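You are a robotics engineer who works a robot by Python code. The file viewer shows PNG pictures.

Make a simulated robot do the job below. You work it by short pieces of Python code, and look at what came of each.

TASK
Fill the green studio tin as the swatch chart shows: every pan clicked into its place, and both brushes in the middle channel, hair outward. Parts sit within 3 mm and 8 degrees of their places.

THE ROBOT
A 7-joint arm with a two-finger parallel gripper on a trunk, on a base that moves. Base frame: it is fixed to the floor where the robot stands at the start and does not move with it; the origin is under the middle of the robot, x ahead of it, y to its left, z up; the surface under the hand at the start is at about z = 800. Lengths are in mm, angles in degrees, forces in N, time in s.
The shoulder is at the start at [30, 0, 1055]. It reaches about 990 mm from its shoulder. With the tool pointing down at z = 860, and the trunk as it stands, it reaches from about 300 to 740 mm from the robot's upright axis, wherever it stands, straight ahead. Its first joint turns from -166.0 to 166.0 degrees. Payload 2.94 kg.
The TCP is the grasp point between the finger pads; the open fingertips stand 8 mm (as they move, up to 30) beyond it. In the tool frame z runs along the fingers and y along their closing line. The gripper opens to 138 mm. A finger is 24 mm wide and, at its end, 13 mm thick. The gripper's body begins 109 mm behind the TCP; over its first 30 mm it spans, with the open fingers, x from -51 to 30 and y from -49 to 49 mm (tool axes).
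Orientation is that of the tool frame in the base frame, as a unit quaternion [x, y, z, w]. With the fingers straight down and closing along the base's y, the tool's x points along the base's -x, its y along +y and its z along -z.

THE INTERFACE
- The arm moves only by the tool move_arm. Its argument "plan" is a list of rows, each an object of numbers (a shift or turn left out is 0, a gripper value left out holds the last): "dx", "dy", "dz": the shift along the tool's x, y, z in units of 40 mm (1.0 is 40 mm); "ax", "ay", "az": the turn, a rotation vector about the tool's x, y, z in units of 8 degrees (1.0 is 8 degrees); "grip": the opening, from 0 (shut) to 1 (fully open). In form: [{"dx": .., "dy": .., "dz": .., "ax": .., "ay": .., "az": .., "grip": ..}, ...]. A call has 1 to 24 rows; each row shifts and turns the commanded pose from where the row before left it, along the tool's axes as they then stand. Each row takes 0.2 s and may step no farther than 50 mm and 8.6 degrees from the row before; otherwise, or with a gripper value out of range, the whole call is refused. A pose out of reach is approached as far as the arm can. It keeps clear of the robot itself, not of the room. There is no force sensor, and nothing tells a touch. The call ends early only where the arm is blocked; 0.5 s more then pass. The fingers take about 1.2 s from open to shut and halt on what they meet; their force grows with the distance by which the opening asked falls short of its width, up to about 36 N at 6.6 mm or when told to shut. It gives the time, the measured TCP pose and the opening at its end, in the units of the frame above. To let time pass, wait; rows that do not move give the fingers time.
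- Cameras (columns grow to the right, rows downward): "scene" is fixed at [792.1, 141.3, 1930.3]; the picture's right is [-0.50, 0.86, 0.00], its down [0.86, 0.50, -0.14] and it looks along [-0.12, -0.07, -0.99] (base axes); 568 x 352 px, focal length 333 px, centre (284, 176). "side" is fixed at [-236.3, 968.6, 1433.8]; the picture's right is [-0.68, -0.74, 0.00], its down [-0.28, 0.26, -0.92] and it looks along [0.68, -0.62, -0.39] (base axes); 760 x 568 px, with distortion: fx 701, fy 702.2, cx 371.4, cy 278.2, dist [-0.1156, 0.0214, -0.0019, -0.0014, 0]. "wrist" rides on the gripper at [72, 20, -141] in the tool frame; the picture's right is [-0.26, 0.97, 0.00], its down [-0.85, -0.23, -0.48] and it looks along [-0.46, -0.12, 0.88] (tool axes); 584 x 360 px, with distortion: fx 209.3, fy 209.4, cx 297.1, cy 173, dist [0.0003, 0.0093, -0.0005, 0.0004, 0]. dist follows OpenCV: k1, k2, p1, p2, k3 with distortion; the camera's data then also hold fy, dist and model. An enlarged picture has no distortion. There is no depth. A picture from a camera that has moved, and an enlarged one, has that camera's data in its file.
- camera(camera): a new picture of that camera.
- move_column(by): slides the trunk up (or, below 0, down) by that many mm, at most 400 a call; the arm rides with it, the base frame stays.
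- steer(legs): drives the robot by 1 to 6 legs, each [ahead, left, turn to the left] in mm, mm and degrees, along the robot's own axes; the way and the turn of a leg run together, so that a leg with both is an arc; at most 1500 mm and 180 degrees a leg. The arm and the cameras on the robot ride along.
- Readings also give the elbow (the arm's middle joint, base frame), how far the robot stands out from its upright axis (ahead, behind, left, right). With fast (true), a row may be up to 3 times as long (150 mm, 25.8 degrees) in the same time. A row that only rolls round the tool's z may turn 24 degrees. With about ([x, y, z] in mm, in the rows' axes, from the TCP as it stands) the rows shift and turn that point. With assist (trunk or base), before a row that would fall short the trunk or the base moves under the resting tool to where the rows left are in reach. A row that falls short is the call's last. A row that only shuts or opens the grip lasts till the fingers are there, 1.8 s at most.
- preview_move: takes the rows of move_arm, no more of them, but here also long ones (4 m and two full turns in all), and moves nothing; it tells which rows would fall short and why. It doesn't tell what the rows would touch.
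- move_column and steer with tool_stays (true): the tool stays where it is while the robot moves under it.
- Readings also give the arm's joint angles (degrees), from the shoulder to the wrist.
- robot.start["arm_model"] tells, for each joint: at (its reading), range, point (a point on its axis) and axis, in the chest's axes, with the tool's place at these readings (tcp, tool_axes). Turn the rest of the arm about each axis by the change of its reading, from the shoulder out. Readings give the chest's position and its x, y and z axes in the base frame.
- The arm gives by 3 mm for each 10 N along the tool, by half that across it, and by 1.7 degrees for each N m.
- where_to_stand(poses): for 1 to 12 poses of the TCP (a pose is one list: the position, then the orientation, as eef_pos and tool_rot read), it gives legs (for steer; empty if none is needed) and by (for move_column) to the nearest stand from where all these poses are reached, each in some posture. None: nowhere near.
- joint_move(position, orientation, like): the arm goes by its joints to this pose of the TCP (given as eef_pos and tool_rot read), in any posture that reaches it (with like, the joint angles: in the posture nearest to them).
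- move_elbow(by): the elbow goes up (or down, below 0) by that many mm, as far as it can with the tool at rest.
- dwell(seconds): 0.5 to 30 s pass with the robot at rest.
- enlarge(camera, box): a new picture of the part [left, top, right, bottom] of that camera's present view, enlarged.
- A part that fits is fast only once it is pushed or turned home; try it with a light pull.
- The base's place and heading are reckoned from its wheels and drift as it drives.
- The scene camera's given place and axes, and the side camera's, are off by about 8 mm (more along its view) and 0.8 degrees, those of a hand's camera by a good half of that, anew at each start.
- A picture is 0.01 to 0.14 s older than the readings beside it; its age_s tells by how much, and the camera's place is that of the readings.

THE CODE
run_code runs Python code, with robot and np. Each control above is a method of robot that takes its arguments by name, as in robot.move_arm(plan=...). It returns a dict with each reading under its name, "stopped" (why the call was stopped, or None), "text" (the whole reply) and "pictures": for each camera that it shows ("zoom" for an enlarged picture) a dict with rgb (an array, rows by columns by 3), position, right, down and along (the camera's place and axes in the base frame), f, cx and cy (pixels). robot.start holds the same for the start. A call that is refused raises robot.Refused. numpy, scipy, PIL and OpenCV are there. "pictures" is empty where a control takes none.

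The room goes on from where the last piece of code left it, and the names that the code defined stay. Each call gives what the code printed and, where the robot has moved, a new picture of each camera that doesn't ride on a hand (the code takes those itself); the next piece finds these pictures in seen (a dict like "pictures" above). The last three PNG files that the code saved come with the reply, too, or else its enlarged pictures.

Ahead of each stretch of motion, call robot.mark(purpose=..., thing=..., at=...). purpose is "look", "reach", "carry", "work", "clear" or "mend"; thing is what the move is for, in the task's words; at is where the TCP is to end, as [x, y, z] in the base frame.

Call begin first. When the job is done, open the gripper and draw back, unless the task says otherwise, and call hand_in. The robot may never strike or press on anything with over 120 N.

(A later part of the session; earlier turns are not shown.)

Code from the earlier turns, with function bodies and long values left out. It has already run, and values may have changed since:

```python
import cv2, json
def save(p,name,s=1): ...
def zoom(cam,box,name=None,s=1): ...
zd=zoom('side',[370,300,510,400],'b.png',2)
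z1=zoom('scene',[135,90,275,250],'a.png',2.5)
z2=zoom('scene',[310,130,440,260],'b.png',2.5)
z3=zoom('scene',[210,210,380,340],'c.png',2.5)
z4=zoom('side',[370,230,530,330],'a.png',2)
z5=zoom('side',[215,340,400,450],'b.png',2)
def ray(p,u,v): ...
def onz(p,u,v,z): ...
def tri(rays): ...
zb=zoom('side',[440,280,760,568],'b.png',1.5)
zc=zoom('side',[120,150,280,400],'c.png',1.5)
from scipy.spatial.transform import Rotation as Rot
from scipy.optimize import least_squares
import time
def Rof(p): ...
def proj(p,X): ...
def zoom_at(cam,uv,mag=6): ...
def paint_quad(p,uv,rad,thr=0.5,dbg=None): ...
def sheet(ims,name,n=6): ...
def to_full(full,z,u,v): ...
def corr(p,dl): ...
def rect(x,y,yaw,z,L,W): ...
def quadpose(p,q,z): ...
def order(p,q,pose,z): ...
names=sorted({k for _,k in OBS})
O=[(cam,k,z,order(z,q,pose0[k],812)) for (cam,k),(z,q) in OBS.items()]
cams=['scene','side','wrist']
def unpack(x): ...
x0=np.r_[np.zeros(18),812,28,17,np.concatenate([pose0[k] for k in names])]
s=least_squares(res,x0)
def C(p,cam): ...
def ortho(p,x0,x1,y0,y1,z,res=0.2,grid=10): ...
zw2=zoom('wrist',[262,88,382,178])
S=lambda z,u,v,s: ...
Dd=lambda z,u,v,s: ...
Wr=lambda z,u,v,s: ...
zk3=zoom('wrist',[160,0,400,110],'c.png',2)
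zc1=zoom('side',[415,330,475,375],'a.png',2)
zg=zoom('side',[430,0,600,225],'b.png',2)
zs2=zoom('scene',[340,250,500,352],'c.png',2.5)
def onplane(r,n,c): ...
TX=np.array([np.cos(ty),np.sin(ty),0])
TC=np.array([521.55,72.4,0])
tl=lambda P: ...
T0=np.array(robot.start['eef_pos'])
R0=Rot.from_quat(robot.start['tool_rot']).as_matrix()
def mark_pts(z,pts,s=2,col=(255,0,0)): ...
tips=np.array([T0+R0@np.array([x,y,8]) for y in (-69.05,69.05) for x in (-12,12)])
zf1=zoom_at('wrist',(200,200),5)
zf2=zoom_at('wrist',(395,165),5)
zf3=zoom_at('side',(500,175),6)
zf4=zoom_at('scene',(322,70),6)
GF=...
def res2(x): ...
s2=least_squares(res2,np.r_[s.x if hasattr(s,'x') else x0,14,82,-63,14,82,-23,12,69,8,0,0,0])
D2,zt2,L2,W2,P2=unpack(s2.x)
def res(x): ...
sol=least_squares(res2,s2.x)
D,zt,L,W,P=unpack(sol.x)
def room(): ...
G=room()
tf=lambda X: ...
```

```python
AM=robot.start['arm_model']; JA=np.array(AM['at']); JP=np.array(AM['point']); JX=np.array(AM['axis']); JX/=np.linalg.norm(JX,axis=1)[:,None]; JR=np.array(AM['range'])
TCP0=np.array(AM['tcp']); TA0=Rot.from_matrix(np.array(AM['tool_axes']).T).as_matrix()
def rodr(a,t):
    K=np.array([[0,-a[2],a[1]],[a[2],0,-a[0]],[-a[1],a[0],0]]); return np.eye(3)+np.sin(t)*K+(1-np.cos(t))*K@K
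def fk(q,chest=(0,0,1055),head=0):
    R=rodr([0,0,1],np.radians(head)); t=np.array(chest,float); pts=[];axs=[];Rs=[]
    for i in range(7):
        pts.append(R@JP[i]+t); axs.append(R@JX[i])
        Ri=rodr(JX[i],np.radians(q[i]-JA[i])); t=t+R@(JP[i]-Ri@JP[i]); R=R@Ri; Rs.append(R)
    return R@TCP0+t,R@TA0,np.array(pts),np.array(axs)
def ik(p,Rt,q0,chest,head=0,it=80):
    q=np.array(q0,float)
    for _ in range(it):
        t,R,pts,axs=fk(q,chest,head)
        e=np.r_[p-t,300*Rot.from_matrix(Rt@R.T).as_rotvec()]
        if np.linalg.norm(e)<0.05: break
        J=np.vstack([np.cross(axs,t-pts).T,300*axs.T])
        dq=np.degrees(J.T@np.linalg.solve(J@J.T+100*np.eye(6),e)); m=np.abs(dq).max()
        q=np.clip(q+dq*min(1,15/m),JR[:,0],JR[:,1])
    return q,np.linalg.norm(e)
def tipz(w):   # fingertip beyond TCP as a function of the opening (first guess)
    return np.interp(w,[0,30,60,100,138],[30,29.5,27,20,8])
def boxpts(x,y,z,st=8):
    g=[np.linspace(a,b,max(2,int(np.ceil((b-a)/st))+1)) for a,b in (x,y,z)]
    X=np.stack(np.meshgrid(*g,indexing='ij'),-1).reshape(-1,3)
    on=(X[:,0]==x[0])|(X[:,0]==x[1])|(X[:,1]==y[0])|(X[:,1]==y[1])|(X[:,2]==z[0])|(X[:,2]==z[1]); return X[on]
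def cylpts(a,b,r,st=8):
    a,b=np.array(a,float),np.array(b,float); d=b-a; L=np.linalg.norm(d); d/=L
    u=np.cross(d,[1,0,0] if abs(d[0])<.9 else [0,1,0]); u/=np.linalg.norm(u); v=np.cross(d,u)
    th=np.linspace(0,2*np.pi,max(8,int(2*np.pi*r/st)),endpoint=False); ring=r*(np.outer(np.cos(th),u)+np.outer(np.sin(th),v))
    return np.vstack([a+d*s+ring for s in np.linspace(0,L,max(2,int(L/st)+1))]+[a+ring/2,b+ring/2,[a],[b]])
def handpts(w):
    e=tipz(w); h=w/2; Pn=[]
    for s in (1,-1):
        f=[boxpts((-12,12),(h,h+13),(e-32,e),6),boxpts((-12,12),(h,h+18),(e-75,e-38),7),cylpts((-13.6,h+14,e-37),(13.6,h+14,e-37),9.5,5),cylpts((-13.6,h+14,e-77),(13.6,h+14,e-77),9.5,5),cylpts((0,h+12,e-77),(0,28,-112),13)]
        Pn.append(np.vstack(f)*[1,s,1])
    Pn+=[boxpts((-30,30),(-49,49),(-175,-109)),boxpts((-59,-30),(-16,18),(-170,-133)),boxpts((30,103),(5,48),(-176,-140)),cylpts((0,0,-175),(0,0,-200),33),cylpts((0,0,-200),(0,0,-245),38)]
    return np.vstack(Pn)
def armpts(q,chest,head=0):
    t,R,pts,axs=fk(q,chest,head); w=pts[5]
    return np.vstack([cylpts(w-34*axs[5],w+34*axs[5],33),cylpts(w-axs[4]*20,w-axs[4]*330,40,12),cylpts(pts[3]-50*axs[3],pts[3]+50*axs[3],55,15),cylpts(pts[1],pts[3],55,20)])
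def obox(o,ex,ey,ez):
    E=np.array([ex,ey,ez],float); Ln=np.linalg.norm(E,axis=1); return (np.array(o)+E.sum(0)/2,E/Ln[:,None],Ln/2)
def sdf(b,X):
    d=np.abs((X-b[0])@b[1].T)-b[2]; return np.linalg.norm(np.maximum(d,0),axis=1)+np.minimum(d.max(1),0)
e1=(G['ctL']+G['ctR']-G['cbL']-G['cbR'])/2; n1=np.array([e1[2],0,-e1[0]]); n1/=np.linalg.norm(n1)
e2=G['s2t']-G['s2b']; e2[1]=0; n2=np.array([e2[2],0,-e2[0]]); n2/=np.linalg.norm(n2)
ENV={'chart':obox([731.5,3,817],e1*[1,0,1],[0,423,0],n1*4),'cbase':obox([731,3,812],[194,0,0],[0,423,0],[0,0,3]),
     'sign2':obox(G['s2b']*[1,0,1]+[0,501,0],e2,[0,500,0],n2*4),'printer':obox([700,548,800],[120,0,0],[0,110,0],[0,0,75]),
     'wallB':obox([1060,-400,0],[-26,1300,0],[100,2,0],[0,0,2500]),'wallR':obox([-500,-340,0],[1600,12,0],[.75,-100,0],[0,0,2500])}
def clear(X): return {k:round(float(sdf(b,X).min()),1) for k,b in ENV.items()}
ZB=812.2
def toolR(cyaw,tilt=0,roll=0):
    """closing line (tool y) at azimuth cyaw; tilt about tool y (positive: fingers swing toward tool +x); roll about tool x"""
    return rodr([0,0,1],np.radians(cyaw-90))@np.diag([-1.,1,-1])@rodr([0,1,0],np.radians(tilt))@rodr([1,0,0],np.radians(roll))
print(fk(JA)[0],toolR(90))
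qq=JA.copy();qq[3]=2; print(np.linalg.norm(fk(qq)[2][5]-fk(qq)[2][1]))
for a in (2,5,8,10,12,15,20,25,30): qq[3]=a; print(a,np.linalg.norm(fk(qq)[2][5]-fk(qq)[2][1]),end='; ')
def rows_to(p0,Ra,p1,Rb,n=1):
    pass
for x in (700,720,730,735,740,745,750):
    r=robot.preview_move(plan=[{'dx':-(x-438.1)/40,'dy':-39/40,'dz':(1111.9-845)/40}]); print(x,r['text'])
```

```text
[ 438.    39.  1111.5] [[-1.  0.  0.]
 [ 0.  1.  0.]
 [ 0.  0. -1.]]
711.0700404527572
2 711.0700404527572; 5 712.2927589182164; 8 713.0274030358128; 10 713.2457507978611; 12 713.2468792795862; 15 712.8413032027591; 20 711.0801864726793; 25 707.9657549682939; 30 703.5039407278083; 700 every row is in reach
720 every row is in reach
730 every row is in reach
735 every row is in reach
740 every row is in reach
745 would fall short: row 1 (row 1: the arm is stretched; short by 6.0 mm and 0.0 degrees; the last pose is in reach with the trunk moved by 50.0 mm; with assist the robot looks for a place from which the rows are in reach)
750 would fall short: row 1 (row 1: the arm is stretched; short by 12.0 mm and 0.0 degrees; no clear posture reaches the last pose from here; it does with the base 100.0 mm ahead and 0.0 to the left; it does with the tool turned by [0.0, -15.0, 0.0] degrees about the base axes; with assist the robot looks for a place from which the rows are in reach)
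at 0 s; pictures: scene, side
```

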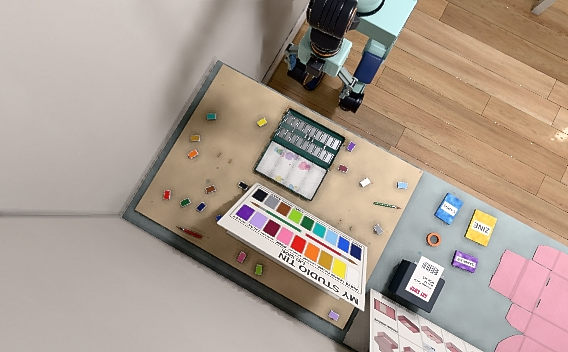

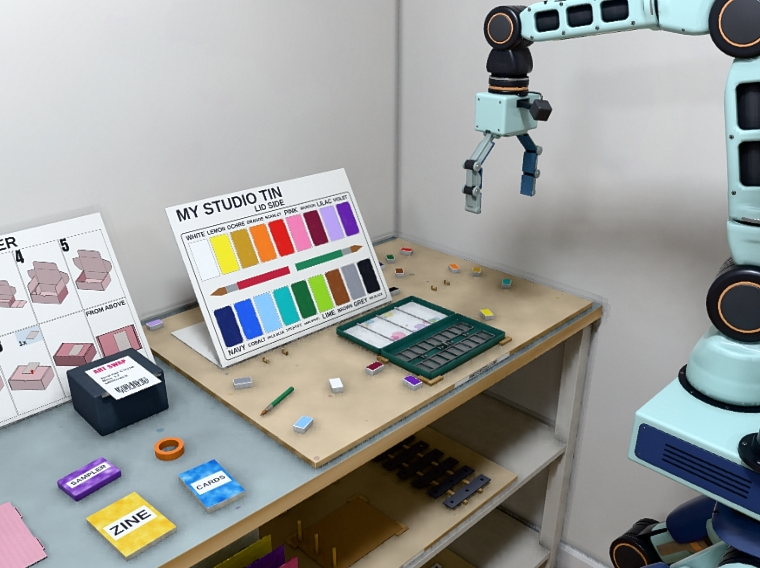

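```python
def grasp_pose(xy,R,w,h,top=10,zb=None):
    """TCP such that the lowest pad corner is h above the board and the contact patch is centred on xy"""
    zb=ZB if zb is None else zb
    e=tipz(w); xs,zs_=np.meshgrid(np.linspace(-12,12,49),np.linspace(e-30,e,61))
    Pm=np.c_[xs.ravel(),np.zeros(xs.size),zs_.ravel()]@R.T
    low=min((R@[sx*12,sy*(w/2+k),e])[2] for sx in (1,-1) for sy in (1,-1) for k in (0,11))
    z=zb+h-low; sel=Pm[:,2]+z<zb+top
    if sel.sum()<3: return None
    c=Pm[sel].mean(0); return np.array([xy[0]-c[0],xy[1]-c[1],z])
HP={w:handpts(w) for w in (30,40,45)}
def evalg(xy,R,chest,w=30,wo=45,h=1.5):
    p=grasp_pose(xy,R,w,h)
    if p is None: return None
    wr=p-272*R[:,2]; sh=np.array(chest)+[30,0,0]; dist=np.linalg.norm(wr-sh)
    if dist>704: return None
    X=HP[wo]@R.T+p; u=(sh-wr)/dist
    # forearm: toward an elbow raised over the line
    el=(wr+sh)/2; up=np.array([0,0,1.])-u*u[2]; up/=np.linalg.norm(up); el=el+up*np.sqrt(max(0,356.6**2-(dist/2)**2))
    f=(el-wr)/np.linalg.norm(el-wr); bend=np.degrees(np.arccos(np.clip(-f@R[:,2],-1,1)))
    c=min(sdf(b,X).min() for k,b in ENV.items() if k!='cbase')
    A=np.array([wr+f*s for s in np.arange(0,330,10)])
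    c2=min(sdf(b,A).min() for k,b in ENV.items())-45
    cb=min(sdf(ENV['cbase'],X).min(),X[X@R[:,2]<p@R[:,2]-5][:,2].min()-ZB)
    return min(c,c2),cb,dist,bend,p
def search(k,chests,mis=(-45,46,7.5),rolls=(0,),tilts=range(-75,76,5),top=8,pen=0.3):
    out=[]
    for ch in chests:
      for ax in (0,90,180,270):
        for m in np.arange(*mis):
          for t in tilts:
            for ro in rolls:
              R=toolR(P[k][2]+ax+m,t,ro); r=evalg(P[k][:2],R,ch,w=30 if ax%180==0 else 19,wo=45 if ax%180==0 else 40)
              if r is None or r[1]<1 or r[3]>110: continue
              out.append((min(r[0],30)-pen*abs(m)-0.1*abs(t)-0.5*abs(ro),ch,ax,m,t,ro,r))
    out.sort(key=lambda a:-a[0])
    for o in out[:top]: print(k,o[1:6],'cyaw %.0f clear %.0f base %.0f dist %.0f bend %.0f'%((P[k][2]+o[2]+o[3],)+o[6][:4]),o[6][4])
    return out
t0=time.time()
o=search('pink',[(112,-20,1055)]); o=search('lime',[(112,-20,1055)]); print(time.time()-t0)
o=search('lilac',[(100,500,1055)],rolls=(-8,0,8),top=14)
```

```text
pink ((112, -20, 1055), 0, np.float64(-37.5), 70, 0) cyaw -36 clear 34 base 7 dist 685 bend 58 [956.39  74.24 835.07]
pink ((112, -20, 1055), 0, np.float64(-37.5), 65, 0) cyaw -36 clear 27 base 9 dist 685 bend 56 [956.36  74.2  837.04]
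pink ((112, -20, 1055), 0, np.float64(-37.5), 60, 0) cyaw -36 clear 21 base 9 dist 687 bend 55 [956.7   74.67 838.84]
pink ((112, -20, 1055), 180, np.float64(-37.5), -60, 0) cyaw 144 clear 21 base 7 dist 687 bend 55 [956.7   74.67 838.84]
pink ((112, -20, 1055), 0, np.float64(-37.5), 50, 0) cyaw -36 clear 18 base 10 dist 698 bend 57 [958.11  76.6  841.85]
pink ((112, -20, 1055), 180, np.float64(-37.5), -50, 0) cyaw 144 clear 18 base 10 dist 698 bend 57 [958.11  76.6  841.85]
pink ((112, -20, 1055), 180, np.float64(-37.5), -55, 0) cyaw 144 clear 18 base 10 dist 691 bend 56 [957.32  75.52 840.45]
pink ((112, -20, 1055), 0, np.float64(-37.5), 55, 0) cyaw -36 clear 18 base 10 dist 691 bend 56 [957.32  75.52 840.45]
lime ((112, -20, 1055), 270, np.float64(37.5), 70, 0) cyaw 327 clear 24 base 8 dist 696 bend 57 [963.28 142.38 835.13]
lime ((112, -20, 1055), 270, np.float64(37.5), 65, 0) cyaw 327 clear 15 base 10 dist 697 bend 56 [963.25 142.34 837.12]
lime ((112, -20, 1055), 270, np.float64(0.0), 35, 0) cyaw 290 clear -2 base 27 dist 686 bend 41 [963.74 153.5  844.9 ]
lime ((112, -20, 1055), 90, np.float64(0.0), -35, 0) cyaw 110 clear -2 base 27 dist 686 bend 41 [963.74 153.5  844.9 ]
lime ((112, -20, 1055), 270, np.float64(0.0), 40, 0) cyaw 290 clear -2 base 25 dist 665 bend 30 [962.21 152.95 844.15]
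lime ((112, -20, 1055), 90, np.float64(0.0), -40, 0) cyaw 110 clear -2 base 25 dist 665 bend 30 [962.21 152.95 844.15]
lime ((112, -20, 1055), 270, np.float64(0.0), 45, 0) cyaw 290 clear -2 base 23 dist 647 bend 20 [960.71 152.42 843.17]
lime ((112, -20, 1055), 90, np.float64(0.0), -45, 0) cyaw 110 clear -2 base 23 dist 647 bend 20 [960.71 152.42 843.17]
2.6830930709838867
lilac ((100, 500, 1055), 0, np.float64(0.0), -30, 0) cyaw 90 clear -2 base 32 dist 704 bend 53 [966.35 434.27 845.25]
lilac ((100, 500, 1055), 180, np.float64(0.0), 30, 0) cyaw 270 clear -2 base 32 dist 704 bend 53 [966.35 434.27 845.25]
lilac ((100, 500, 1055), 0, np.float64(0.0), -35, 0) cyaw 90 clear -2 base 30 dist 682 bend 39 [964.83 434.27 844.75]
lilac ((100, 500, 1055), 180, np.float64(0.0), 35, 0) cyaw 270 clear -2 base 30 dist 682 bend 39 [964.83 434.27 844.75]
lilac ((100, 500, 1055), 180, np.float64(0.0), 40, 0) cyaw 270 clear -2 base 28 dist 662 bend 28 [963.21 434.27 844.01]
lilac ((100, 500, 1055), 0, np.float64(0.0), -40, 0) cyaw 90 clear -2 base 28 dist 662 bend 28 [963.21 434.27 844.01]
lilac ((100, 500, 1055), 0, np.float64(0.0), -45, 0) cyaw 90 clear -2 base 26 dist 643 bend 18 [961.63 434.27 843.04]
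lilac ((100, 500, 1055), 0, np.float64(-7.5), -30, 0) cyaw 83 clear -1 base 32 dist 704 bend 53 [966.42 435.27 845.25]
lilac ((100, 500, 1055), 180, np.float64(0.0), 45, 0) cyaw 270 clear -2 base 26 dist 643 bend 18 [961.63 434.27 843.04]
lilac ((100, 500, 1055), 0, np.float64(0.0), -50, 0) cyaw 90 clear -2 base 24 dist 626 bend 9 [960.14 434.27 841.85]
lilac ((100, 500, 1055), 180, np.float64(0.0), 50, 0) cyaw 270 clear -2 base 24 dist 626 bend 9 [960.14 434.27 841.85]
lilac ((100, 500, 1055), 180, np.float64(-7.5), 35, 0) cyaw 263 clear -1 base 30 dist 682 bend 39 [964.91 435.47 844.75]
lilac ((100, 500, 1055), 0, np.float64(-15.0), -35, 0) cyaw 75 clear 1 base 29 dist 685 bend 41 [965.15 436.65 844.75]
lilac ((100, 500, 1055), 180, np.float64(-15.0), 35, 0) cyaw 255 clear 1 base 29 dist 685 bend 41 [965.15 436.65 844.75]
at 0 s; pictures: none, as the robot has not moved
```

```python
def scan(k,ch,cyaws,tilts,rolls,w,wo,n=15):
    if wo not in HP: HP[wo]=handpts(wo)
    out=[]
    for c in cyaws:
        for t in tilts:
            for ro in rolls:
                R=toolR(c,t,ro); r=evalg(P[k][:2],R,ch,w=w,wo=wo,h=1)
                if r is None or r[1]<1 or r[3]>110: continue
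                out.append((r[0],c,t,ro,r))
    out.sort(key=lambda a:-a[0])
    for o in out[:n]:
        R=toolR(*o[1:4]); print(k,o[1:4],'clear %.0f base %.0f dist %.0f bend %.0f'%o[4][:4],o[4][4],'az %.0f'%np.degrees(np.arctan2(R[1,2],R[0,2])),clear(HP[wo]@R.T+o[4][4]))
    return out
o=scan('lilac',(100,500,1055),range(0,360,4),range(-80,81,4),(0,),30,42,10)
o=scan('lilac',(100,500,1055),list(range(40,110,3))+list(range(220,290,3)),range(-80,81,4),(-12,-6,6,12),30,42,10)
```

```text
lilac (256, 36, 0) clear 1 base 29 dist 680 bend 38 [964.7  436.6  844.12] az -14 {'chart': 1.6, 'cbase': 28.7, 'sign2': 1.5, 'printer': 82.1, 'wallB': 44.1, 'wallR': 718.8}
lilac (76, -36, 0) clear 1 base 29 dist 680 bend 38 [964.7  436.6  844.12] az -14 {'chart': 1.4, 'cbase': 28.7, 'sign2': 1.5, 'printer': 33.0, 'wallB': 44.1, 'wallR': 721.2}
lilac (76, -40, 0) clear 1 base 27 dist 664 bend 30 [963.46 436.9  843.51] az -14 {'chart': 1.3, 'cbase': 27.2, 'sign2': 1.9, 'printer': 25.5, 'wallB': 44.3, 'wallR': 721.8}
lilac (256, 40, 0) clear 1 base 27 dist 664 bend 30 [963.46 436.9  843.51] az -14 {'chart': 1.3, 'cbase': 27.2, 'sign2': 1.9, 'printer': 74.6, 'wallB': 44.3, 'wallR': 721.8}
lilac (252, 68, 0) clear 1 base 13 dist 600 bend 27 [958.28 439.39 835.38] az -18 {'chart': 2.1, 'cbase': 12.9, 'sign2': 0.8, 'printer': 8.4, 'wallB': 44.6, 'wallR': 726.4}
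lilac (264, 60, 0) clear 0 base 18 dist 601 bend 11 [958.03 435.95 838.34] az -6 {'chart': 0.3, 'cbase': 21.0, 'sign2': 14.4, 'printer': 49.7, 'wallB': 50.6, 'wallR': 721.1}
lilac (80, -60, 0) clear 0 base 7 dist 602 bend 12 [958.19 437.06 838.34] az -10 {'chart': 0.3, 'cbase': 19.5, 'sign2': 8.7, 'printer': 28.3, 'wallB': 48.4, 'wallR': 722.7}
lilac (84, -60, 0) clear 0 base 7 dist 601 bend 11 [958.03 435.95 838.34] az -6 {'chart': 0.2, 'cbase': 21.0, 'sign2': 14.4, 'printer': 43.0, 'wallB': 50.6, 'wallR': 721.1}
lilac (80, -44, 0) clear 0 base 26 dist 647 bend 21 [962.22 436.35 842.76] az -10 {'chart': 0.2, 'cbase': 27.4, 'sign2': 7.5, 'printer': 33.7, 'wallB': 46.6, 'wallR': 721.2}
lilac (260, 44, 0) clear 0 base 26 dist 647 bend 21 [962.22 436.35 842.76] az -10 {'chart': 0.2, 'cbase': 27.4, 'sign2': 7.5, 'printer': 72.1, 'wallB': 46.6, 'wallR': 721.2}
lilac (55, -44, -12) clear 3 base 19 dist 648 bend 23 [961.34 436.25 846.18] az -18 {'chart': 2.8, 'cbase': 19.1, 'sign2': 2.7, 'printer': 6.4, 'wallB': 40.2, 'wallR': 722.2}
lilac (235, 44, 12) clear 3 base 19 dist 648 bend 23 [961.34 436.25 846.18] az -18 {'chart': 2.8, 'cbase': 19.1, 'sign2': 2.7, 'printer': 56.0, 'wallB': 40.2, 'wallR': 711.5}
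lilac (55, -36, -12) clear 3 base 22 dist 674 bend 35 [963.9  434.32 847.97] az -15 {'chart': 2.6, 'cbase': 21.7, 'sign2': 3.2, 'printer': 33.3, 'wallB': 38.6, 'wallR': 719.8}
lilac (235, 36, 12) clear 3 base 22 dist 674 bend 35 [963.9  434.32 847.97] az -15 {'chart': 2.6, 'cbase': 21.7, 'sign2': 3.2, 'printer': 76.7, 'wallB': 38.6, 'wallR': 696.3}
lilac (55, -40, -12) clear 3 base 20 dist 660 bend 29 [962.6  435.3  847.16] az -17 {'chart': 3.2, 'cbase': 20.4, 'sign2': 2.6, 'printer': 19.6, 'wallB': 39.3, 'wallR': 721.0}
lilac (235, 40, 12) clear 3 base 20 dist 660 bend 29 [962.6  435.3  847.16] az -17 {'chart': 3.2, 'cbase': 20.4, 'sign2': 2.6, 'printer': 66.2, 'wallB': 39.3, 'wallR': 703.9}
lilac (97, -40, 12) clear 2 base 25 dist 657 bend 26 [963.46 438.73 847.16] az -11 {'chart': 2.3, 'cbase': 39.6, 'sign2': 3.0, 'printer': 53.1, 'wallB': 51.0, 'wallR': 724.0}
lilac (277, 40, -12) clear 2 base 25 dist 657 bend 26 [963.46 438.73 847.16] az -11 {'chart': 2.3, 'cbase': 39.6, 'sign2': 3.0, 'printer': 73.2, 'wallB': 51.0, 'wallR': 724.0}
lilac (88, -40, 6) clear 2 base 26 dist 661 bend 28 [963.63 437.42 845.47] az -11 {'chart': 2.1, 'cbase': 34.7, 'sign2': 2.0, 'printer': 43.1, 'wallB': 48.3, 'wallR': 723.3}
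lilac (244, 48, 6) clear 2 base 20 dist 638 bend 19 [960.9  437.65 843.57] az -18 {'chart': 3.7, 'cbase': 20.3, 'sign2': 1.8, 'printer': 50.8, 'wallB': 42.0, 'wallR': 723.3}
at 0 s; pictures: none, as the robot has not moved
```

```python
def row_between(p0,Ra,p1,Rb,grip=None):
    d=Ra.T@(np.array(p1,float)-p0)/40; a=np.degrees(Rot.from_matrix(Ra.T@Rb).as_rotvec())/8
    r=dict(dx=float(d[0]),dy=float(d[1]),dz=float(d[2]),ax=float(a[0]),ay=float(a[1]),az=float(a[2]))
    if grip is not None: r['grip']=float(grip)
    return r
def prev(path,p=None,R=None):
    p=T0 if p is None else p; R=R0 if R is None else R; rows=[]
    for p1,R1 in path: rows.append(row_between(p,R,p1,R1)); p,R=np.array(p1,float),R1
    return robot.preview_move(plan=rows)['text']
Rd=toolR(90)
for z in (700,600,500,400,300):
    print(z,prev([([450,0,900],Rd),([450,0,z],Rd),([150,0,z],Rd)])[:150])
for z in (700,600,500,400,300):
    print('y150',z,prev([([450,150,900],Rd),([450,150,z],Rd),([150,150,z],Rd)])[:150])
```

```text
700 would fall short: row 3 (row 3: joint 4 at its end (1 is at the shoulder); short by 135.0 mm and 0.0 degrees; no clear posture reaches the last pose f
600 would fall short: row 3 (row 3: joint 4 at its end (1 is at the shoulder); short by 81.0 mm and 0.0 degrees; no clear posture reaches the last pose fr
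500 would fall short: row 3 (row 3: the arm would meet the robot's body; short by 99.0 mm and 0.0 degrees; no clear posture reaches the last pose from her
400 would fall short: row 3 (row 3: the arm would meet the robot's body; short by 155.0 mm and 0.0 degrees; no clear posture reaches the last pose from he
300 would fall short: row 3 (row 3: the arm would meet the robot's body; short by 168.0 mm and 0.0 degrees; no clear posture reaches the last pose from he
y150 700 would fall short: row 3 (row 3: joint 4 at its end (1 is at the shoulder); short by 85.0 mm and 0.0 degrees; no clear posture reaches the last pose fr
y150 600 would fall short: row 3 (row 3: the arm would meet the robot's body; short by 32.0 mm and 0.0 degrees; no clear posture reaches the last pose from her
y150 500 would fall short: row 3 (row 3: the arm would meet the robot's body; short by 99.0 mm and 0.0 degrees; no clear posture reaches the last pose from her
y150 400 would fall short: row 3 (row 3: the arm would meet the robot's body; short by 155.0 mm and 0.0 degrees; no clear posture reaches the last pose from he
y150 300 would fall short: row 3 (row 3: the arm would meet the robot's body; short by 158.0 mm and 0.0 degrees; no clear posture reaches the last pose from he
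at 0 s; pictures: scene, side
```

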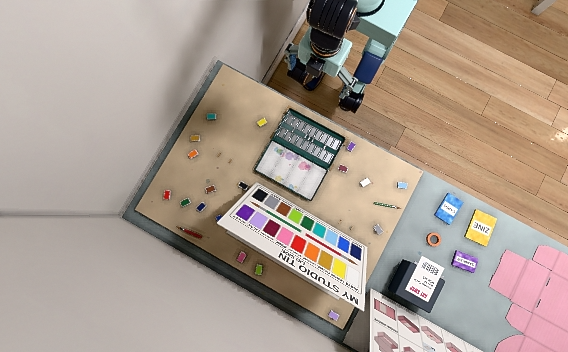

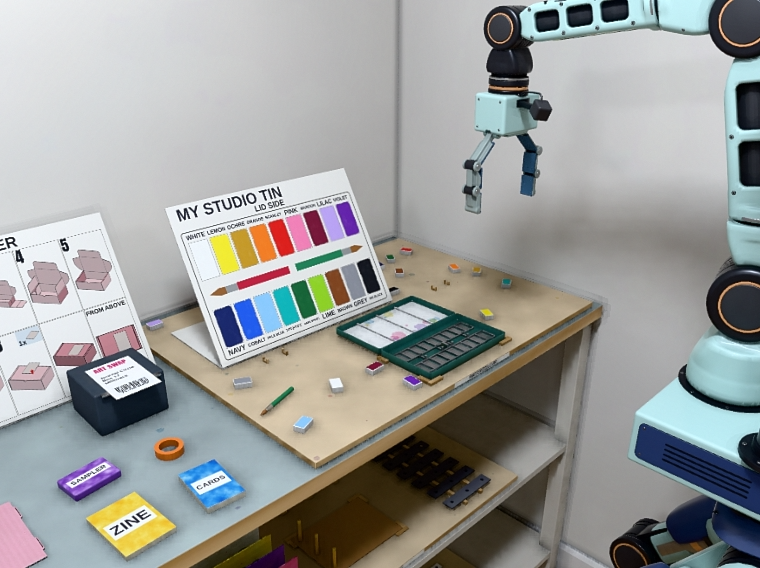

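```python
import re
def short(t):
    m=re.search(r'\(row (\d+): ([^;]*); short by ([\d.]+)',t)
    return (int(m.group(1)),m.group(2)[:30],float(m.group(3))) if m else t[:40]
for z in (750,700,650,600,550,500,450,400,350,300,250,200):
    o=[]
    for tilt in (25,50):
        Rt=toolR(90,tilt)   # fingers swing toward the robot
        s_=short(prev([([400,0,900],Rd),([350,0,z],Rt),([0,0,z],Rt)])); o.append(s_)
    print(z,o)
print('side')
for z in (600,500,400,300,200):
    Rt=toolR(180,25)
    print(z,short(prev([([350,350,900],toolR(135)),([0,400,800],toolR(180)),([0,350,z],Rt),([0,0,z],Rt)])))
print('diag')
for z in (600,500,400,300,200):
    Rt=toolR(135,25)
    print(z,short(prev([([350,350,900],toolR(135)),([290,290,z],Rt),([0,0,z],Rt)])))
```

```text
750 [(3, 'joint 4 at its end (1 is at th', 176.0), (3, "the arm would meet the robot's", 118.0)]
700 [(3, 'joint 4 at its end (1 is at th', 160.0), (3, "the arm would meet the robot's", 118.0)]
650 [(3, "the arm would meet the robot's", 171.0), (3, "the arm would meet the robot's", 168.0)]
600 [(3, "the arm would meet the robot's", 173.0), (3, "the arm would meet the robot's", 173.0)]
550 [(3, "the arm would meet the robot's", 228.0), (3, "the arm would meet the robot's", 224.0)]
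500 [(3, "the arm would meet the robot's", 229.0), (3, "the arm would meet the robot's", 229.0)]
450 [(3, "the arm would meet the robot's", 228.0), (3, "the arm would meet the robot's", 227.0)]
400 [(3, "the arm would meet the robot's", 296.0), (2, 'joint 2 at its end (1 is at th', 3.0)]
350 [(3, "the arm would meet the robot's", 295.0), (2, 'joint 2 at its end (1 is at th', 38.0)]
300 [(3, "the arm would meet the robot's", 295.0), (2, 'joint 2 at its end (1 is at th', 74.0)]
250 [(2, 'joint 2 at its end (1 is at th', 27.0), (2, 'joint 2 at its end (1 is at th', 112.0)]
200 [(2, 'joint 2 at its end (1 is at th', 73.0), (2, 'joint 2 at its end (1 is at th', 151.0)]
side
600 (4, "the arm would meet the robot's", 208.0)
500 (4, "the arm would meet the robot's", 213.0)
400 (4, "the arm would meet the robot's", 296.0)
300 (3, "the arm would meet the robot's", 10.0)
200 (3, "the arm would meet the robot's", 99.0)
diag
600 (3, "the arm would meet the robot's", 216.0)
500 (3, "the arm would meet the robot's", 240.0)
400 (3, "the arm would meet the robot's", 295.0)
300 (2, 'joint 2 at its end (1 is at th', 16.0)
200 (2, 'joint 2 at its end (1 is at th', 109.0)
at 0 s; pictures: scene, side
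```

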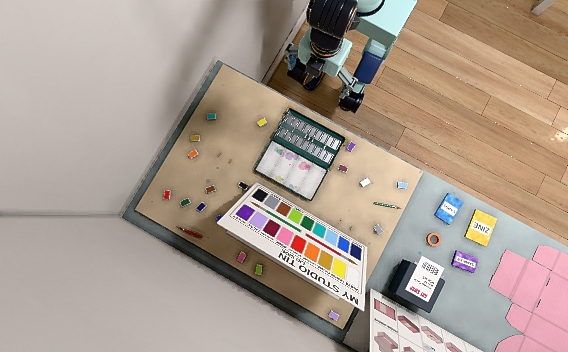

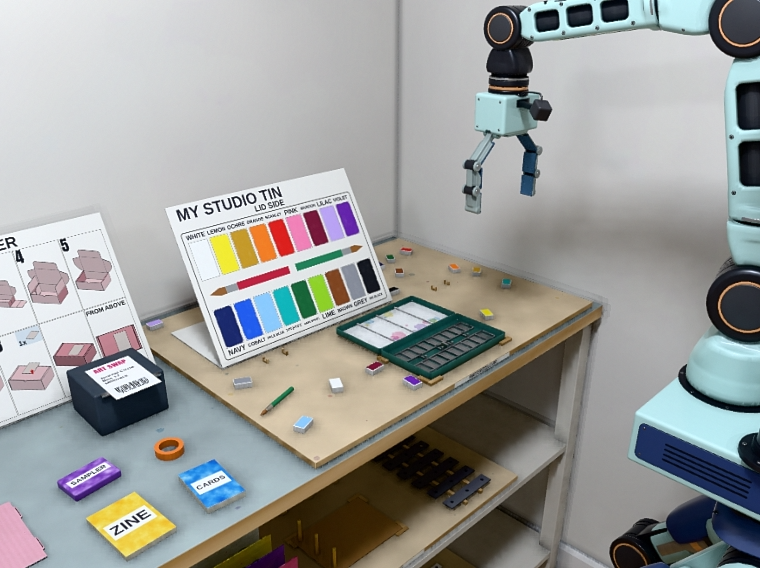

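```python
# shelf edges: planes from the wrist picture, heights from the side picture
def line_plane(r1,r2): 
    n=np.cross(r1[1],r2[1]); n/=np.linalg.norm(n); return n,n@r1[0]
n_,c_=line_plane(Wr(zk3,535,499,2),Wr(zk3,1160,299,2)); print('low shelf',onplane(Dd(zb,492,778,1.5),n_,c_),onplane(Dd(zb,400,849,1.5),n_,c_))
n_,c_=line_plane(Wr(zk3,560,521,2),Wr(zk3,1160,333,2)); print('mid shelf',onplane(Dd(zb,531,465,1.5),n_,c_),onplane(Dd(zb,100,815,1.5),n_,c_))
from scipy.optimize import minimize
from functools import lru_cache
@lru_cache(None)
def HPc(w): return handpts(w)
def arm_clear(p,R,chest):
    wr=p-272*R[:,2]; sh=np.array(chest)+[30,0,0]; dist=np.linalg.norm(wr-sh); u=(sh-wr)/dist
    up=np.array([0,0,1.])-u*u[2]; up/=np.linalg.norm(up); el=(wr+sh)/2+up*np.sqrt(max(0,356.6**2-(dist/2)**2))
    f=(el-wr)/np.linalg.norm(el-wr); A=np.array([wr+f*s for s in np.arange(0,330,5)])
    return min(sdf(b,A).min() for k,b in ENV.items())-42,dist
def lil(v,ch,show=False):
    c,t,ro,s_,sx=v; wo=int(round(40+2*abs(s_)+12*abs(np.sin(np.radians(c-90)))))
    R=toolR(c,t,ro); ch_=R[:,1]*[1,1,0]; ch_/=np.linalg.norm(ch_)
    p=grasp_pose(P['lilac'][:2]+s_*ch_[:2]+sx*np.array([ch_[1],-ch_[0]]),R,30,1)
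    if p is None: return 100
    X=np.vstack([HPc(wo),HPc(30)])@R.T+p; a,dist=arm_clear(p,R,ch)
    cl=min(sdf(ENV[k],X).min() for k in ('chart','sign2','printer','wallB'))
    if show: print(np.round(v,1),'wo',wo,clear(X),'arm %.1f dist %.0f'%(a,dist),p,'az %.0f'%np.degrees(np.arctan2(R[1,2],R[0,2])))
    return -min(cl,a)+max(0,dist-702)+max(0,abs(ro)-10)+max(0,abs(sx)-5)+max(0,abs((c%180)-90)-30)+max(0,3-sdf(ENV['cbase'],X).min())
rng=np.random.default_rng(0); ch=(125,480,1055)
for v0 in ([250,40,0,10,0],[250,60,0,10,0],[240,40,8,15,0],[70,-40,0,-10,0],[270,40,-10,10,0],[250,32,0,20,0]):
    v=np.array(v0,float); f=lil(v,ch)
    for i in range(500):
        v2=v+rng.normal(size=5)*[3,3,2,3,2]*rng.choice([1,.4,.15]); f2=lil(v2,ch)
        if f2<f: v,f=v2,f2
    lil(v,ch,True)
```

```text
low shelf [ 450.82 -311.05   78.49] [ 444.78 -155.81  108.22]
mid shelf [ 445.42 -300.6   434.25] [432.73 240.77 433.4 ]
[248.5  40.4   0.7  10.2  -0.8] wo 65 {'chart': 2.3, 'cbase': 21.3, 'sign2': 2.2, 'printer': 70.5, 'wallB': 41.3, 'wallR': 703.7} arm 47.5 dist 641 [960.76 428.2  843.67] az -21
[261.4  61.2  -9.1   7.9   3.9] wo 58 {'chart': 3.1, 'cbase': 18.2, 'sign2': 2.3, 'printer': 22.0, 'wallB': 50.4, 'wallR': 714.3} arm 58.9 dist 578 [952.04 434.13 839.74] az -19
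[241.2  43.2   5.4   8.5   0.3] wo 63 {'chart': 2.5, 'cbase': 17.6, 'sign2': 2.4, 'printer': 60.5, 'wallB': 40.6, 'wallR': 707.3} arm 56.5 dist 629 [958.69 430.18 844.61] az -21
[ 66.4 -36.7  -0.2 -14.5  -1.3] wo 74 {'chart': 2.5, 'cbase': 16.0, 'sign2': 2.5, 'printer': 23.9, 'wallB': 42.5, 'wallR': 697.5} arm 43.5 dist 654 [958.05 425.3  844.08] az -23
[267.   38.   -9.7  11.8  -4. ] wo 64 {'chart': 3.7, 'cbase': 38.0, 'sign2': 3.7, 'printer': 84.9, 'wallB': 43.6, 'wallR': 703.4} arm 38.7 dist 649 [966.92 427.08 846.93] az -18
[254.9  27.2  -9.2  29.3  -2.8] wo 102 {'chart': 7.8, 'cbase': 24.5, 'sign2': 7.2, 'printer': 104.4, 'wallB': 40.7, 'wallR': 672.2} arm 23.9 dist 701 [963.05 411.3  848.27] az -35
at 0 s; pictures: none, as the robot has not moved
```

```python
def hook(v,ch,show=False):
    az,t,sp,w,yy=v; w=int(round(np.clip(w,0,138)))
    R=rodr([0,0,1],np.radians(az))@rodr([0,1,0],np.radians(-t))@np.diag([-1.,1,-1])@rodr([0,0,1],np.radians(sp))
    H=HPc(w)@R.T; i=np.argmin(H[:,2]); tip=H[i]
    if HPc(w)[i,2]<tipz(w)-3: return 100
    low=H[H[:,2]<tip[2]+7]; low=low[np.linalg.norm(low-tip,axis=1)<27]
    p=np.array([987-low[:,0].min(),yy-low[:,1].mean(),ZB+3-tip[2]])
    X=H+p; a,dist=arm_clear(p,R,ch)
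    cl=min(sdf(ENV[k],X).min() for k in ('chart','sign2','printer','wallB'))
    if show: print(np.round(v,1),clear(X),'arm %.1f dist %.0f'%(a,dist),p,'ty',R[:,1])
    return -min(cl,a)+max(0,dist-702)+max(0,abs(yy-434)-10)*2+max(0,3-sdf(ENV['cbase'],X).min())
res_=[]
for sp in range(0,360,45):
  for w0,t0 in ((0,35),(100,40),(60,60)):
    v=np.array([-20,t0,sp,w0,434.],float); f=hook(v,ch)
    for i in range(250):
        v2=v+rng.normal(size=5)*[4,4,10,15,3]*rng.choice([1,.4,.15]); v2[3]=np.clip(v2[3],0,138); f2=hook(v2,ch)
        if f2<f: v,f=v2,f2
    res_.append((f,v))
res_.sort(key=lambda a:a[0])
for f,v in res_[:10]: hook(v,ch,True)
```

```text
[-12.5  67.4  83.9  40.2 432.4] {'chart': 13.2, 'cbase': 22.8, 'sign2': 13.2, 'printer': 48.3, 'wallB': 14.5, 'wallR': 734.7} arm 48.9 dist 595 [987.63 436.45 857.7 ] ty [0.4  0.02 0.92]
[-39.4  36.2 159.1  77.3 427.8] {'chart': 11.1, 'cbase': 36.8, 'sign2': 10.7, 'printer': 104.3, 'wallB': 31.4, 'wallR': 663.7} arm 32.2 dist 693 [972.31 392.82 852.06] ty [-0.37 -0.9   0.21]
[-39.1  38.2 155.4 109.  442. ] {'chart': 10.8, 'cbase': 42.3, 'sign2': 10.2, 'printer': 103.7, 'wallB': 31.2, 'wallR': 649.5} arm 34.8 dist 687 [972.31 390.36 852.8 ] ty [-0.32 -0.91  0.26]
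[ -8.2  68.1 264.2  12.8 443.8] {'chart': 9.8, 'cbase': 24.3, 'sign2': 10.5, 'printer': 24.6, 'wallB': 25.7, 'wallR': 691.1} arm 44.8 dist 586 [981.16 446.64 845.44] ty [-0.38 -0.05 -0.92]
[-34.7  38.9 342.1  77.5 433. ] {'chart': 9.5, 'cbase': 39.0, 'sign2': 10.3, 'printer': 43.3, 'wallB': 30.3, 'wallR': 668.0} arm 35.8 dist 678 [973.37 397.46 850.97] ty [ 0.35  0.92 -0.19]
[-34.5  39.8 -19.2  91.9 440. ] {'chart': 9.5, 'cbase': 39.6, 'sign2': 9.8, 'printer': 43.1, 'wallB': 30.3, 'wallR': 662.4} arm 37.6 dist 675 [972.95 397.32 851.34] ty [ 0.33  0.92 -0.21]
[-18.7  60.7  -8.   40.7 432.2] {'chart': 8.8, 'cbase': 34.2, 'sign2': 8.9, 'printer': 37.4, 'wallB': 32.1, 'wallR': 701.3} arm 49.2 dist 599 [973.07 412.93 843.64] ty [ 0.25  0.96 -0.12]
[-15.3  52.7  69.9   7.6 426.4] {'chart': 9.1, 'cbase': 38.4, 'sign2': 8.5, 'printer': 66.4, 'wallB': 26.3, 'wallR': 728.1} arm 45.7 dist 620 [982.56 430.01 849.27] ty [0.64 0.18 0.75]
[-20.4  58.8 175.   52.  433.7] {'chart': 8.4, 'cbase': 29.9, 'sign2': 8.7, 'printer': 48.6, 'wallB': 31.4, 'wallR': 691.3} arm 49.2 dist 603 [971.6  408.89 842.65] ty [-0.31 -0.95  0.07]
[-10.2  57.6 269.2  34.5 440.6] {'chart': 7.9, 'cbase': 34.2, 'sign2': 9.5, 'printer': 56.4, 'wallB': 11.3, 'wallR': 691.8} arm 44.8 dist 611 [989.55 442.05 856.29] ty [-0.53  0.08 -0.84]
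at 0 s; pictures: none, as the robot has not moved
```

```python
def samp(p,X):
    uv=proj(p,X).astype(np.float32); H,W_=p['rgb'].shape[:2]
    ok=(uv[:,0]>1)&(uv[:,0]<W_-2)&(uv[:,1]>1)&(uv[:,1]<H-2)
    v=cv2.remap(p['rgb'].astype(np.float32),uv[:,0].reshape(1,-1),uv[:,1].reshape(1,-1),cv2.INTER_LINEAR)[0]
    return v,ok
TIN=dict(x=514.5,y=81.0,yaw=1.15,z=819.0,pitch=22.15,row=26.2,hl=16.5)
def tinpt(a,b,z=None,T=None):
    T=T or TIN; c,s=np.cos(np.radians(T['yaw'])),np.sin(np.radians(T['yaw'])); a,b=np.broadcast_arrays(np.array(a,float),np.array(b,float))
    return np.stack([T['x']+a*c-b*s,T['y']+a*s+b*c,np.full(a.shape,T['z'] if z is None else z)],-1)
def tin_lines(p,T=None,rng_=2.0,skip=()):
    """offsets of the bright rail tops from the model: list of (kind,row,index,pos along,offset,strength)"""
    T=T or TIN; out=[]; o=np.arange(-rng_-2,rng_+2.01,0.1)
    ker=np.r_[-np.ones(8),np.zeros(2),np.ones(17)*16/17,np.zeros(2),-np.ones(8)]/16
    def one(A,B):
        X=tinpt(A,B,T=T); v,ok=samp(p,X.reshape(-1,3))
        if not ok.all(): return None
        pr=np.median(v[:,0].reshape(A.shape),0); r=np.convolve(pr,ker,'valid'); oo=o[18:-18]; i=int(np.argmax(r))
        if i in (0,len(r)-1): return None
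        d=0.5*(r[i-1]-r[i+1])/(r[i-1]-2*r[i]+r[i+1]-1e-9); return oo[i]+0.1*d,r[i]
    for row in (1,-1):
        for j in range(10):
            A,B=np.meshgrid(row*T['row']+np.linspace(-9,9,19),(j-4.5)*T['pitch']+o,indexing='ij'); r=one(A,B)
            if r: out.append(('d',row,j,0)+r)
        for j in range(9):
            for sd_ in (1,-1):
                B,A=np.meshgrid((j-4)*T['pitch']+np.linspace(-5,5,11),row*T['row']+sd_*T['hl']+o,indexing='ij'); r=one(A,B)
                if r: out.append(('r',row,j,sd_)+r)
    return out
def line_pt(l,T,off=0):
    k,row,j,sd_=l[:4]
    return (row*T['row'],(j-4.5)*T['pitch']+off) if k=='d' else (row*T['row']+sd_*T['hl']+off,(j-4)*T['pitch'])
def tin_obs(p,T=None,rng_=2.0,thr=18):
    T=dict(T or TIN); return [(l[:4],proj(p,tinpt(*line_pt(l,T,l[4]),T=T))[0]) for l in tin_lines(p,T,rng_) if l[5]>thr]
def tin_res(p,obs,T):
    c,s=np.cos(np.radians(T['yaw'])),np.sin(np.radians(T['yaw'])); r=[]
    for l,uv in obs:
        X=onz(p,uv[0],uv[1],T['z']); dx,dy=X[0]-T['x'],X[1]-T['y']; a,b=dx*c+dy*s,-dx*s+dy*c; A,B=line_pt(l,T)
        r.append(b-B if l[0]=='d' else a-A)
    return np.array(r)
zs6=zoom('scene',[262,100,357,178]); zd6=zoom('side',[375,305,505,400])
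for it in range(2):
    ob=[(C(z,c),tin_obs(C(z,c),rng_=3 if it==0 else 1.5)) for z,c in ((zw2,'wrist'),(zs6,'scene'))]
    ks=list(TIN)
    f=lambda x:np.concatenate([tin_res(p,o,dict(zip(ks,x))) for p,o in ob])
    st=least_squares(f,[TIN[k] for k in ks],loss='soft_l1',f_scale=0.1); TIN=dict(zip(ks,map(float,st.x))); print(TIN,[len(o) for _,o in ob],np.median(np.abs(st.fun)))
for z,c in ((zw2,'wrist'),(zs6,'scene'),(zd6,'side')):
    o=tin_obs(C(z,c),rng_=1.5,thr=10); r=tin_res(C(z,c),o,TIN); kk=np.array([l[0]=='d' for l,_ in o]); print(c,len(o),np.median(r[kk]),np.median(r[~kk]),np.std(r))
# chart rectified
zch=C(zoom('side',[160,160,400,370]),'side'); eu=e1/np.linalg.norm(e1)
U,V=np.meshgrid(np.arange(0,423,.3),np.arange(300,0,-.3)); X=G['cbL']+np.outer(U.ravel(),(G['cbR']-G['cbL'])/np.linalg.norm(G['cbR']-G['cbL']))+np.outer(V.ravel(),eu)
uv=proj(zch,X).astype(np.float32); save(cv2.remap(zch['rgb'],uv[:,0].reshape(U.shape),uv[:,1].reshape(U.shape),cv2.INTER_CUBIC),'a.png')
zbg=zoom_at('scene',(387,205),6); zbr=zoom_at('scene',(191,233),6)
save(np.vstack([ortho(C(zbg,'scene'),550,610,360,480,816.2,0.12),ortho(C(zbr,'scene'),955,1015,-165,-45,816.2,0.12)]),'b.png')
```

```text
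{'x': 513.7961653459992, 'y': 81.53943329322072, 'yaw': 1.1627823054244677, 'z': 818.9047811955252, 'pitch': 22.146067760345545, 'row': 26.159584458036974, 'hl': 16.55198022465073} [56, 56] 0.03771793457707151
{'x': 513.7926976315108, 'y': 81.54288967340297, 'yaw': 1.161892400377524, 'z': 818.9093697023685, 'pitch': 22.146267630058816, 'row': 26.162961292813797, 'hl': 16.550959008843936} [56, 56] 0.03730636709067792
wrist 56 0.011781999877949367 0.007343047597490937 0.06821575692071621
scene 56 -0.011256295233511793 0.011291919784323312 0.05361638622118832
side 53 -0.558359902394125 0.8580392900988638 0.6833060785687359
at 0 s; pictures: a.png, b.png
```

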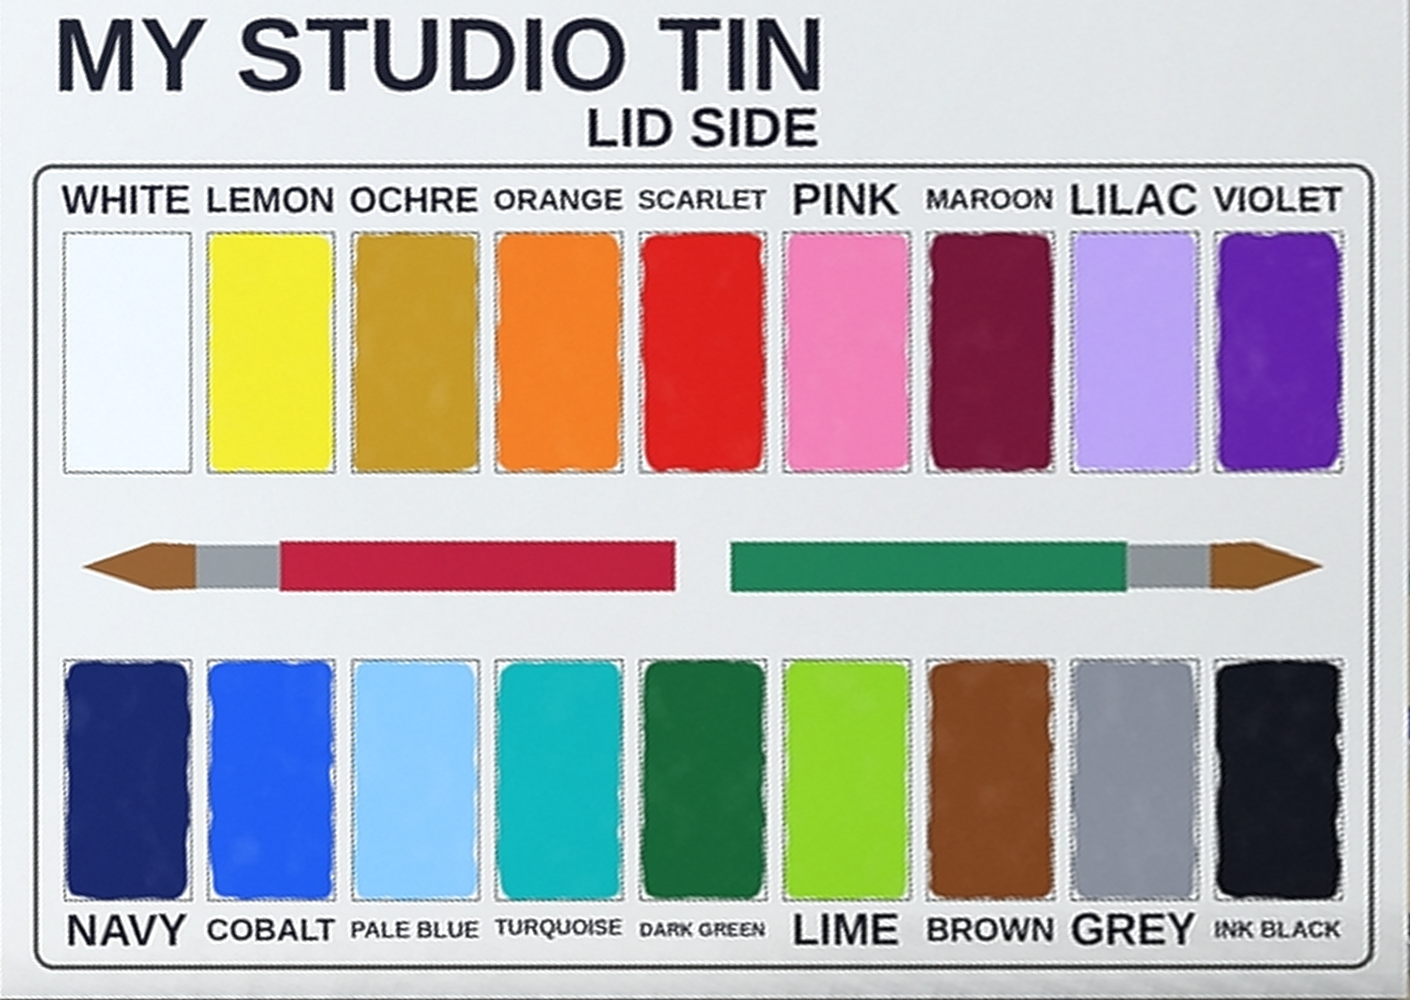

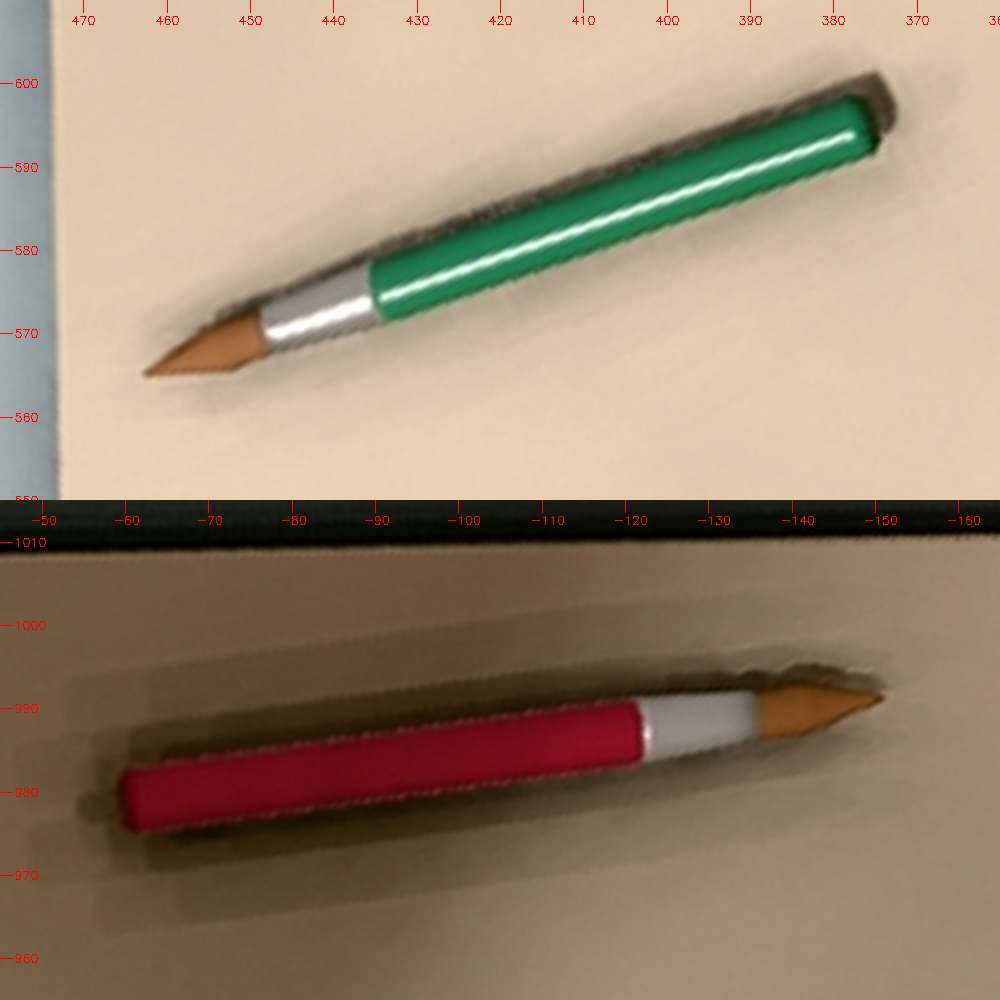

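```python
LOG=[]
def upd(r):
    global ST
    ST=r; LOG.append({k:v for k,v in r.items() if k not in ('pictures',)})
    print('t=%.1f'%r['clock'],r['eef_pos'],np.round(eul(Rot.from_quat(r['tool_rot']).as_matrix()),2),'w',r['opening'],'q',r['joint angles'],'chest',r['chest position'],'STOP:'+str(r['stopped']) if r['stopped'] else '')
    return r
def eul(R,ref=90):
    M=R@np.diag([-1.,1,-1]).T
    a,b,c=Rot.from_matrix(M).as_euler('ZYX',degrees=True)   # R=Rz(a) F Ry(t) Rx(r), F flips x and z
    cy=a+90; cy=ref+(cy-ref+180)%360-180
    return np.array([cy,b,-c])
print(eul(toolR(40,25,7)),eul(toolR(200,-60,-7),180))
robot.mark(purpose='reach',thing='pans on the board (stand nearer the table)',at=[573,39,1112])
r=upd(robot.steer(legs=[[135,0,0]])); print(r['text'])
```

```text
[40. 25.  7.] [200. -60.  -7.]
t=1.5 [578.1, 40.4, 1112.5] [90.11 -0.   -0.11] w 138.1 q [-12.3, 4.1, -7.3, 96.2, 0.5, 79.8, 4.9] chest [139.6, 0.1, 1055.9] 
clock: 1.5
eef_pos: [578.1, 40.4, 1112.5]
tool_rot: [-0.001, 1.0, 0.001, 0.0]
opening: 138.1
joint angles: [-12.3, 4.1, -7.3, 96.2, 0.5, 79.8, 4.9]
elbow: [226.7, 10.2, 1410.1]
trunk travel left (down, up): [-275.0, 179.0]
robot x, y, heading: [138.9, 4.5, 0.2]
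stands out: [489.0, 283.0, 283.0, 283.0]
chest position: [139.6, 0.1, 1055.9]
chest axes: [[1.0, 0.0024, -0.0001], [-0.0024, 1.0, 0.0], [0.0001, 0.0, 1.0]]
at 2 s; pictures: scene, side
```

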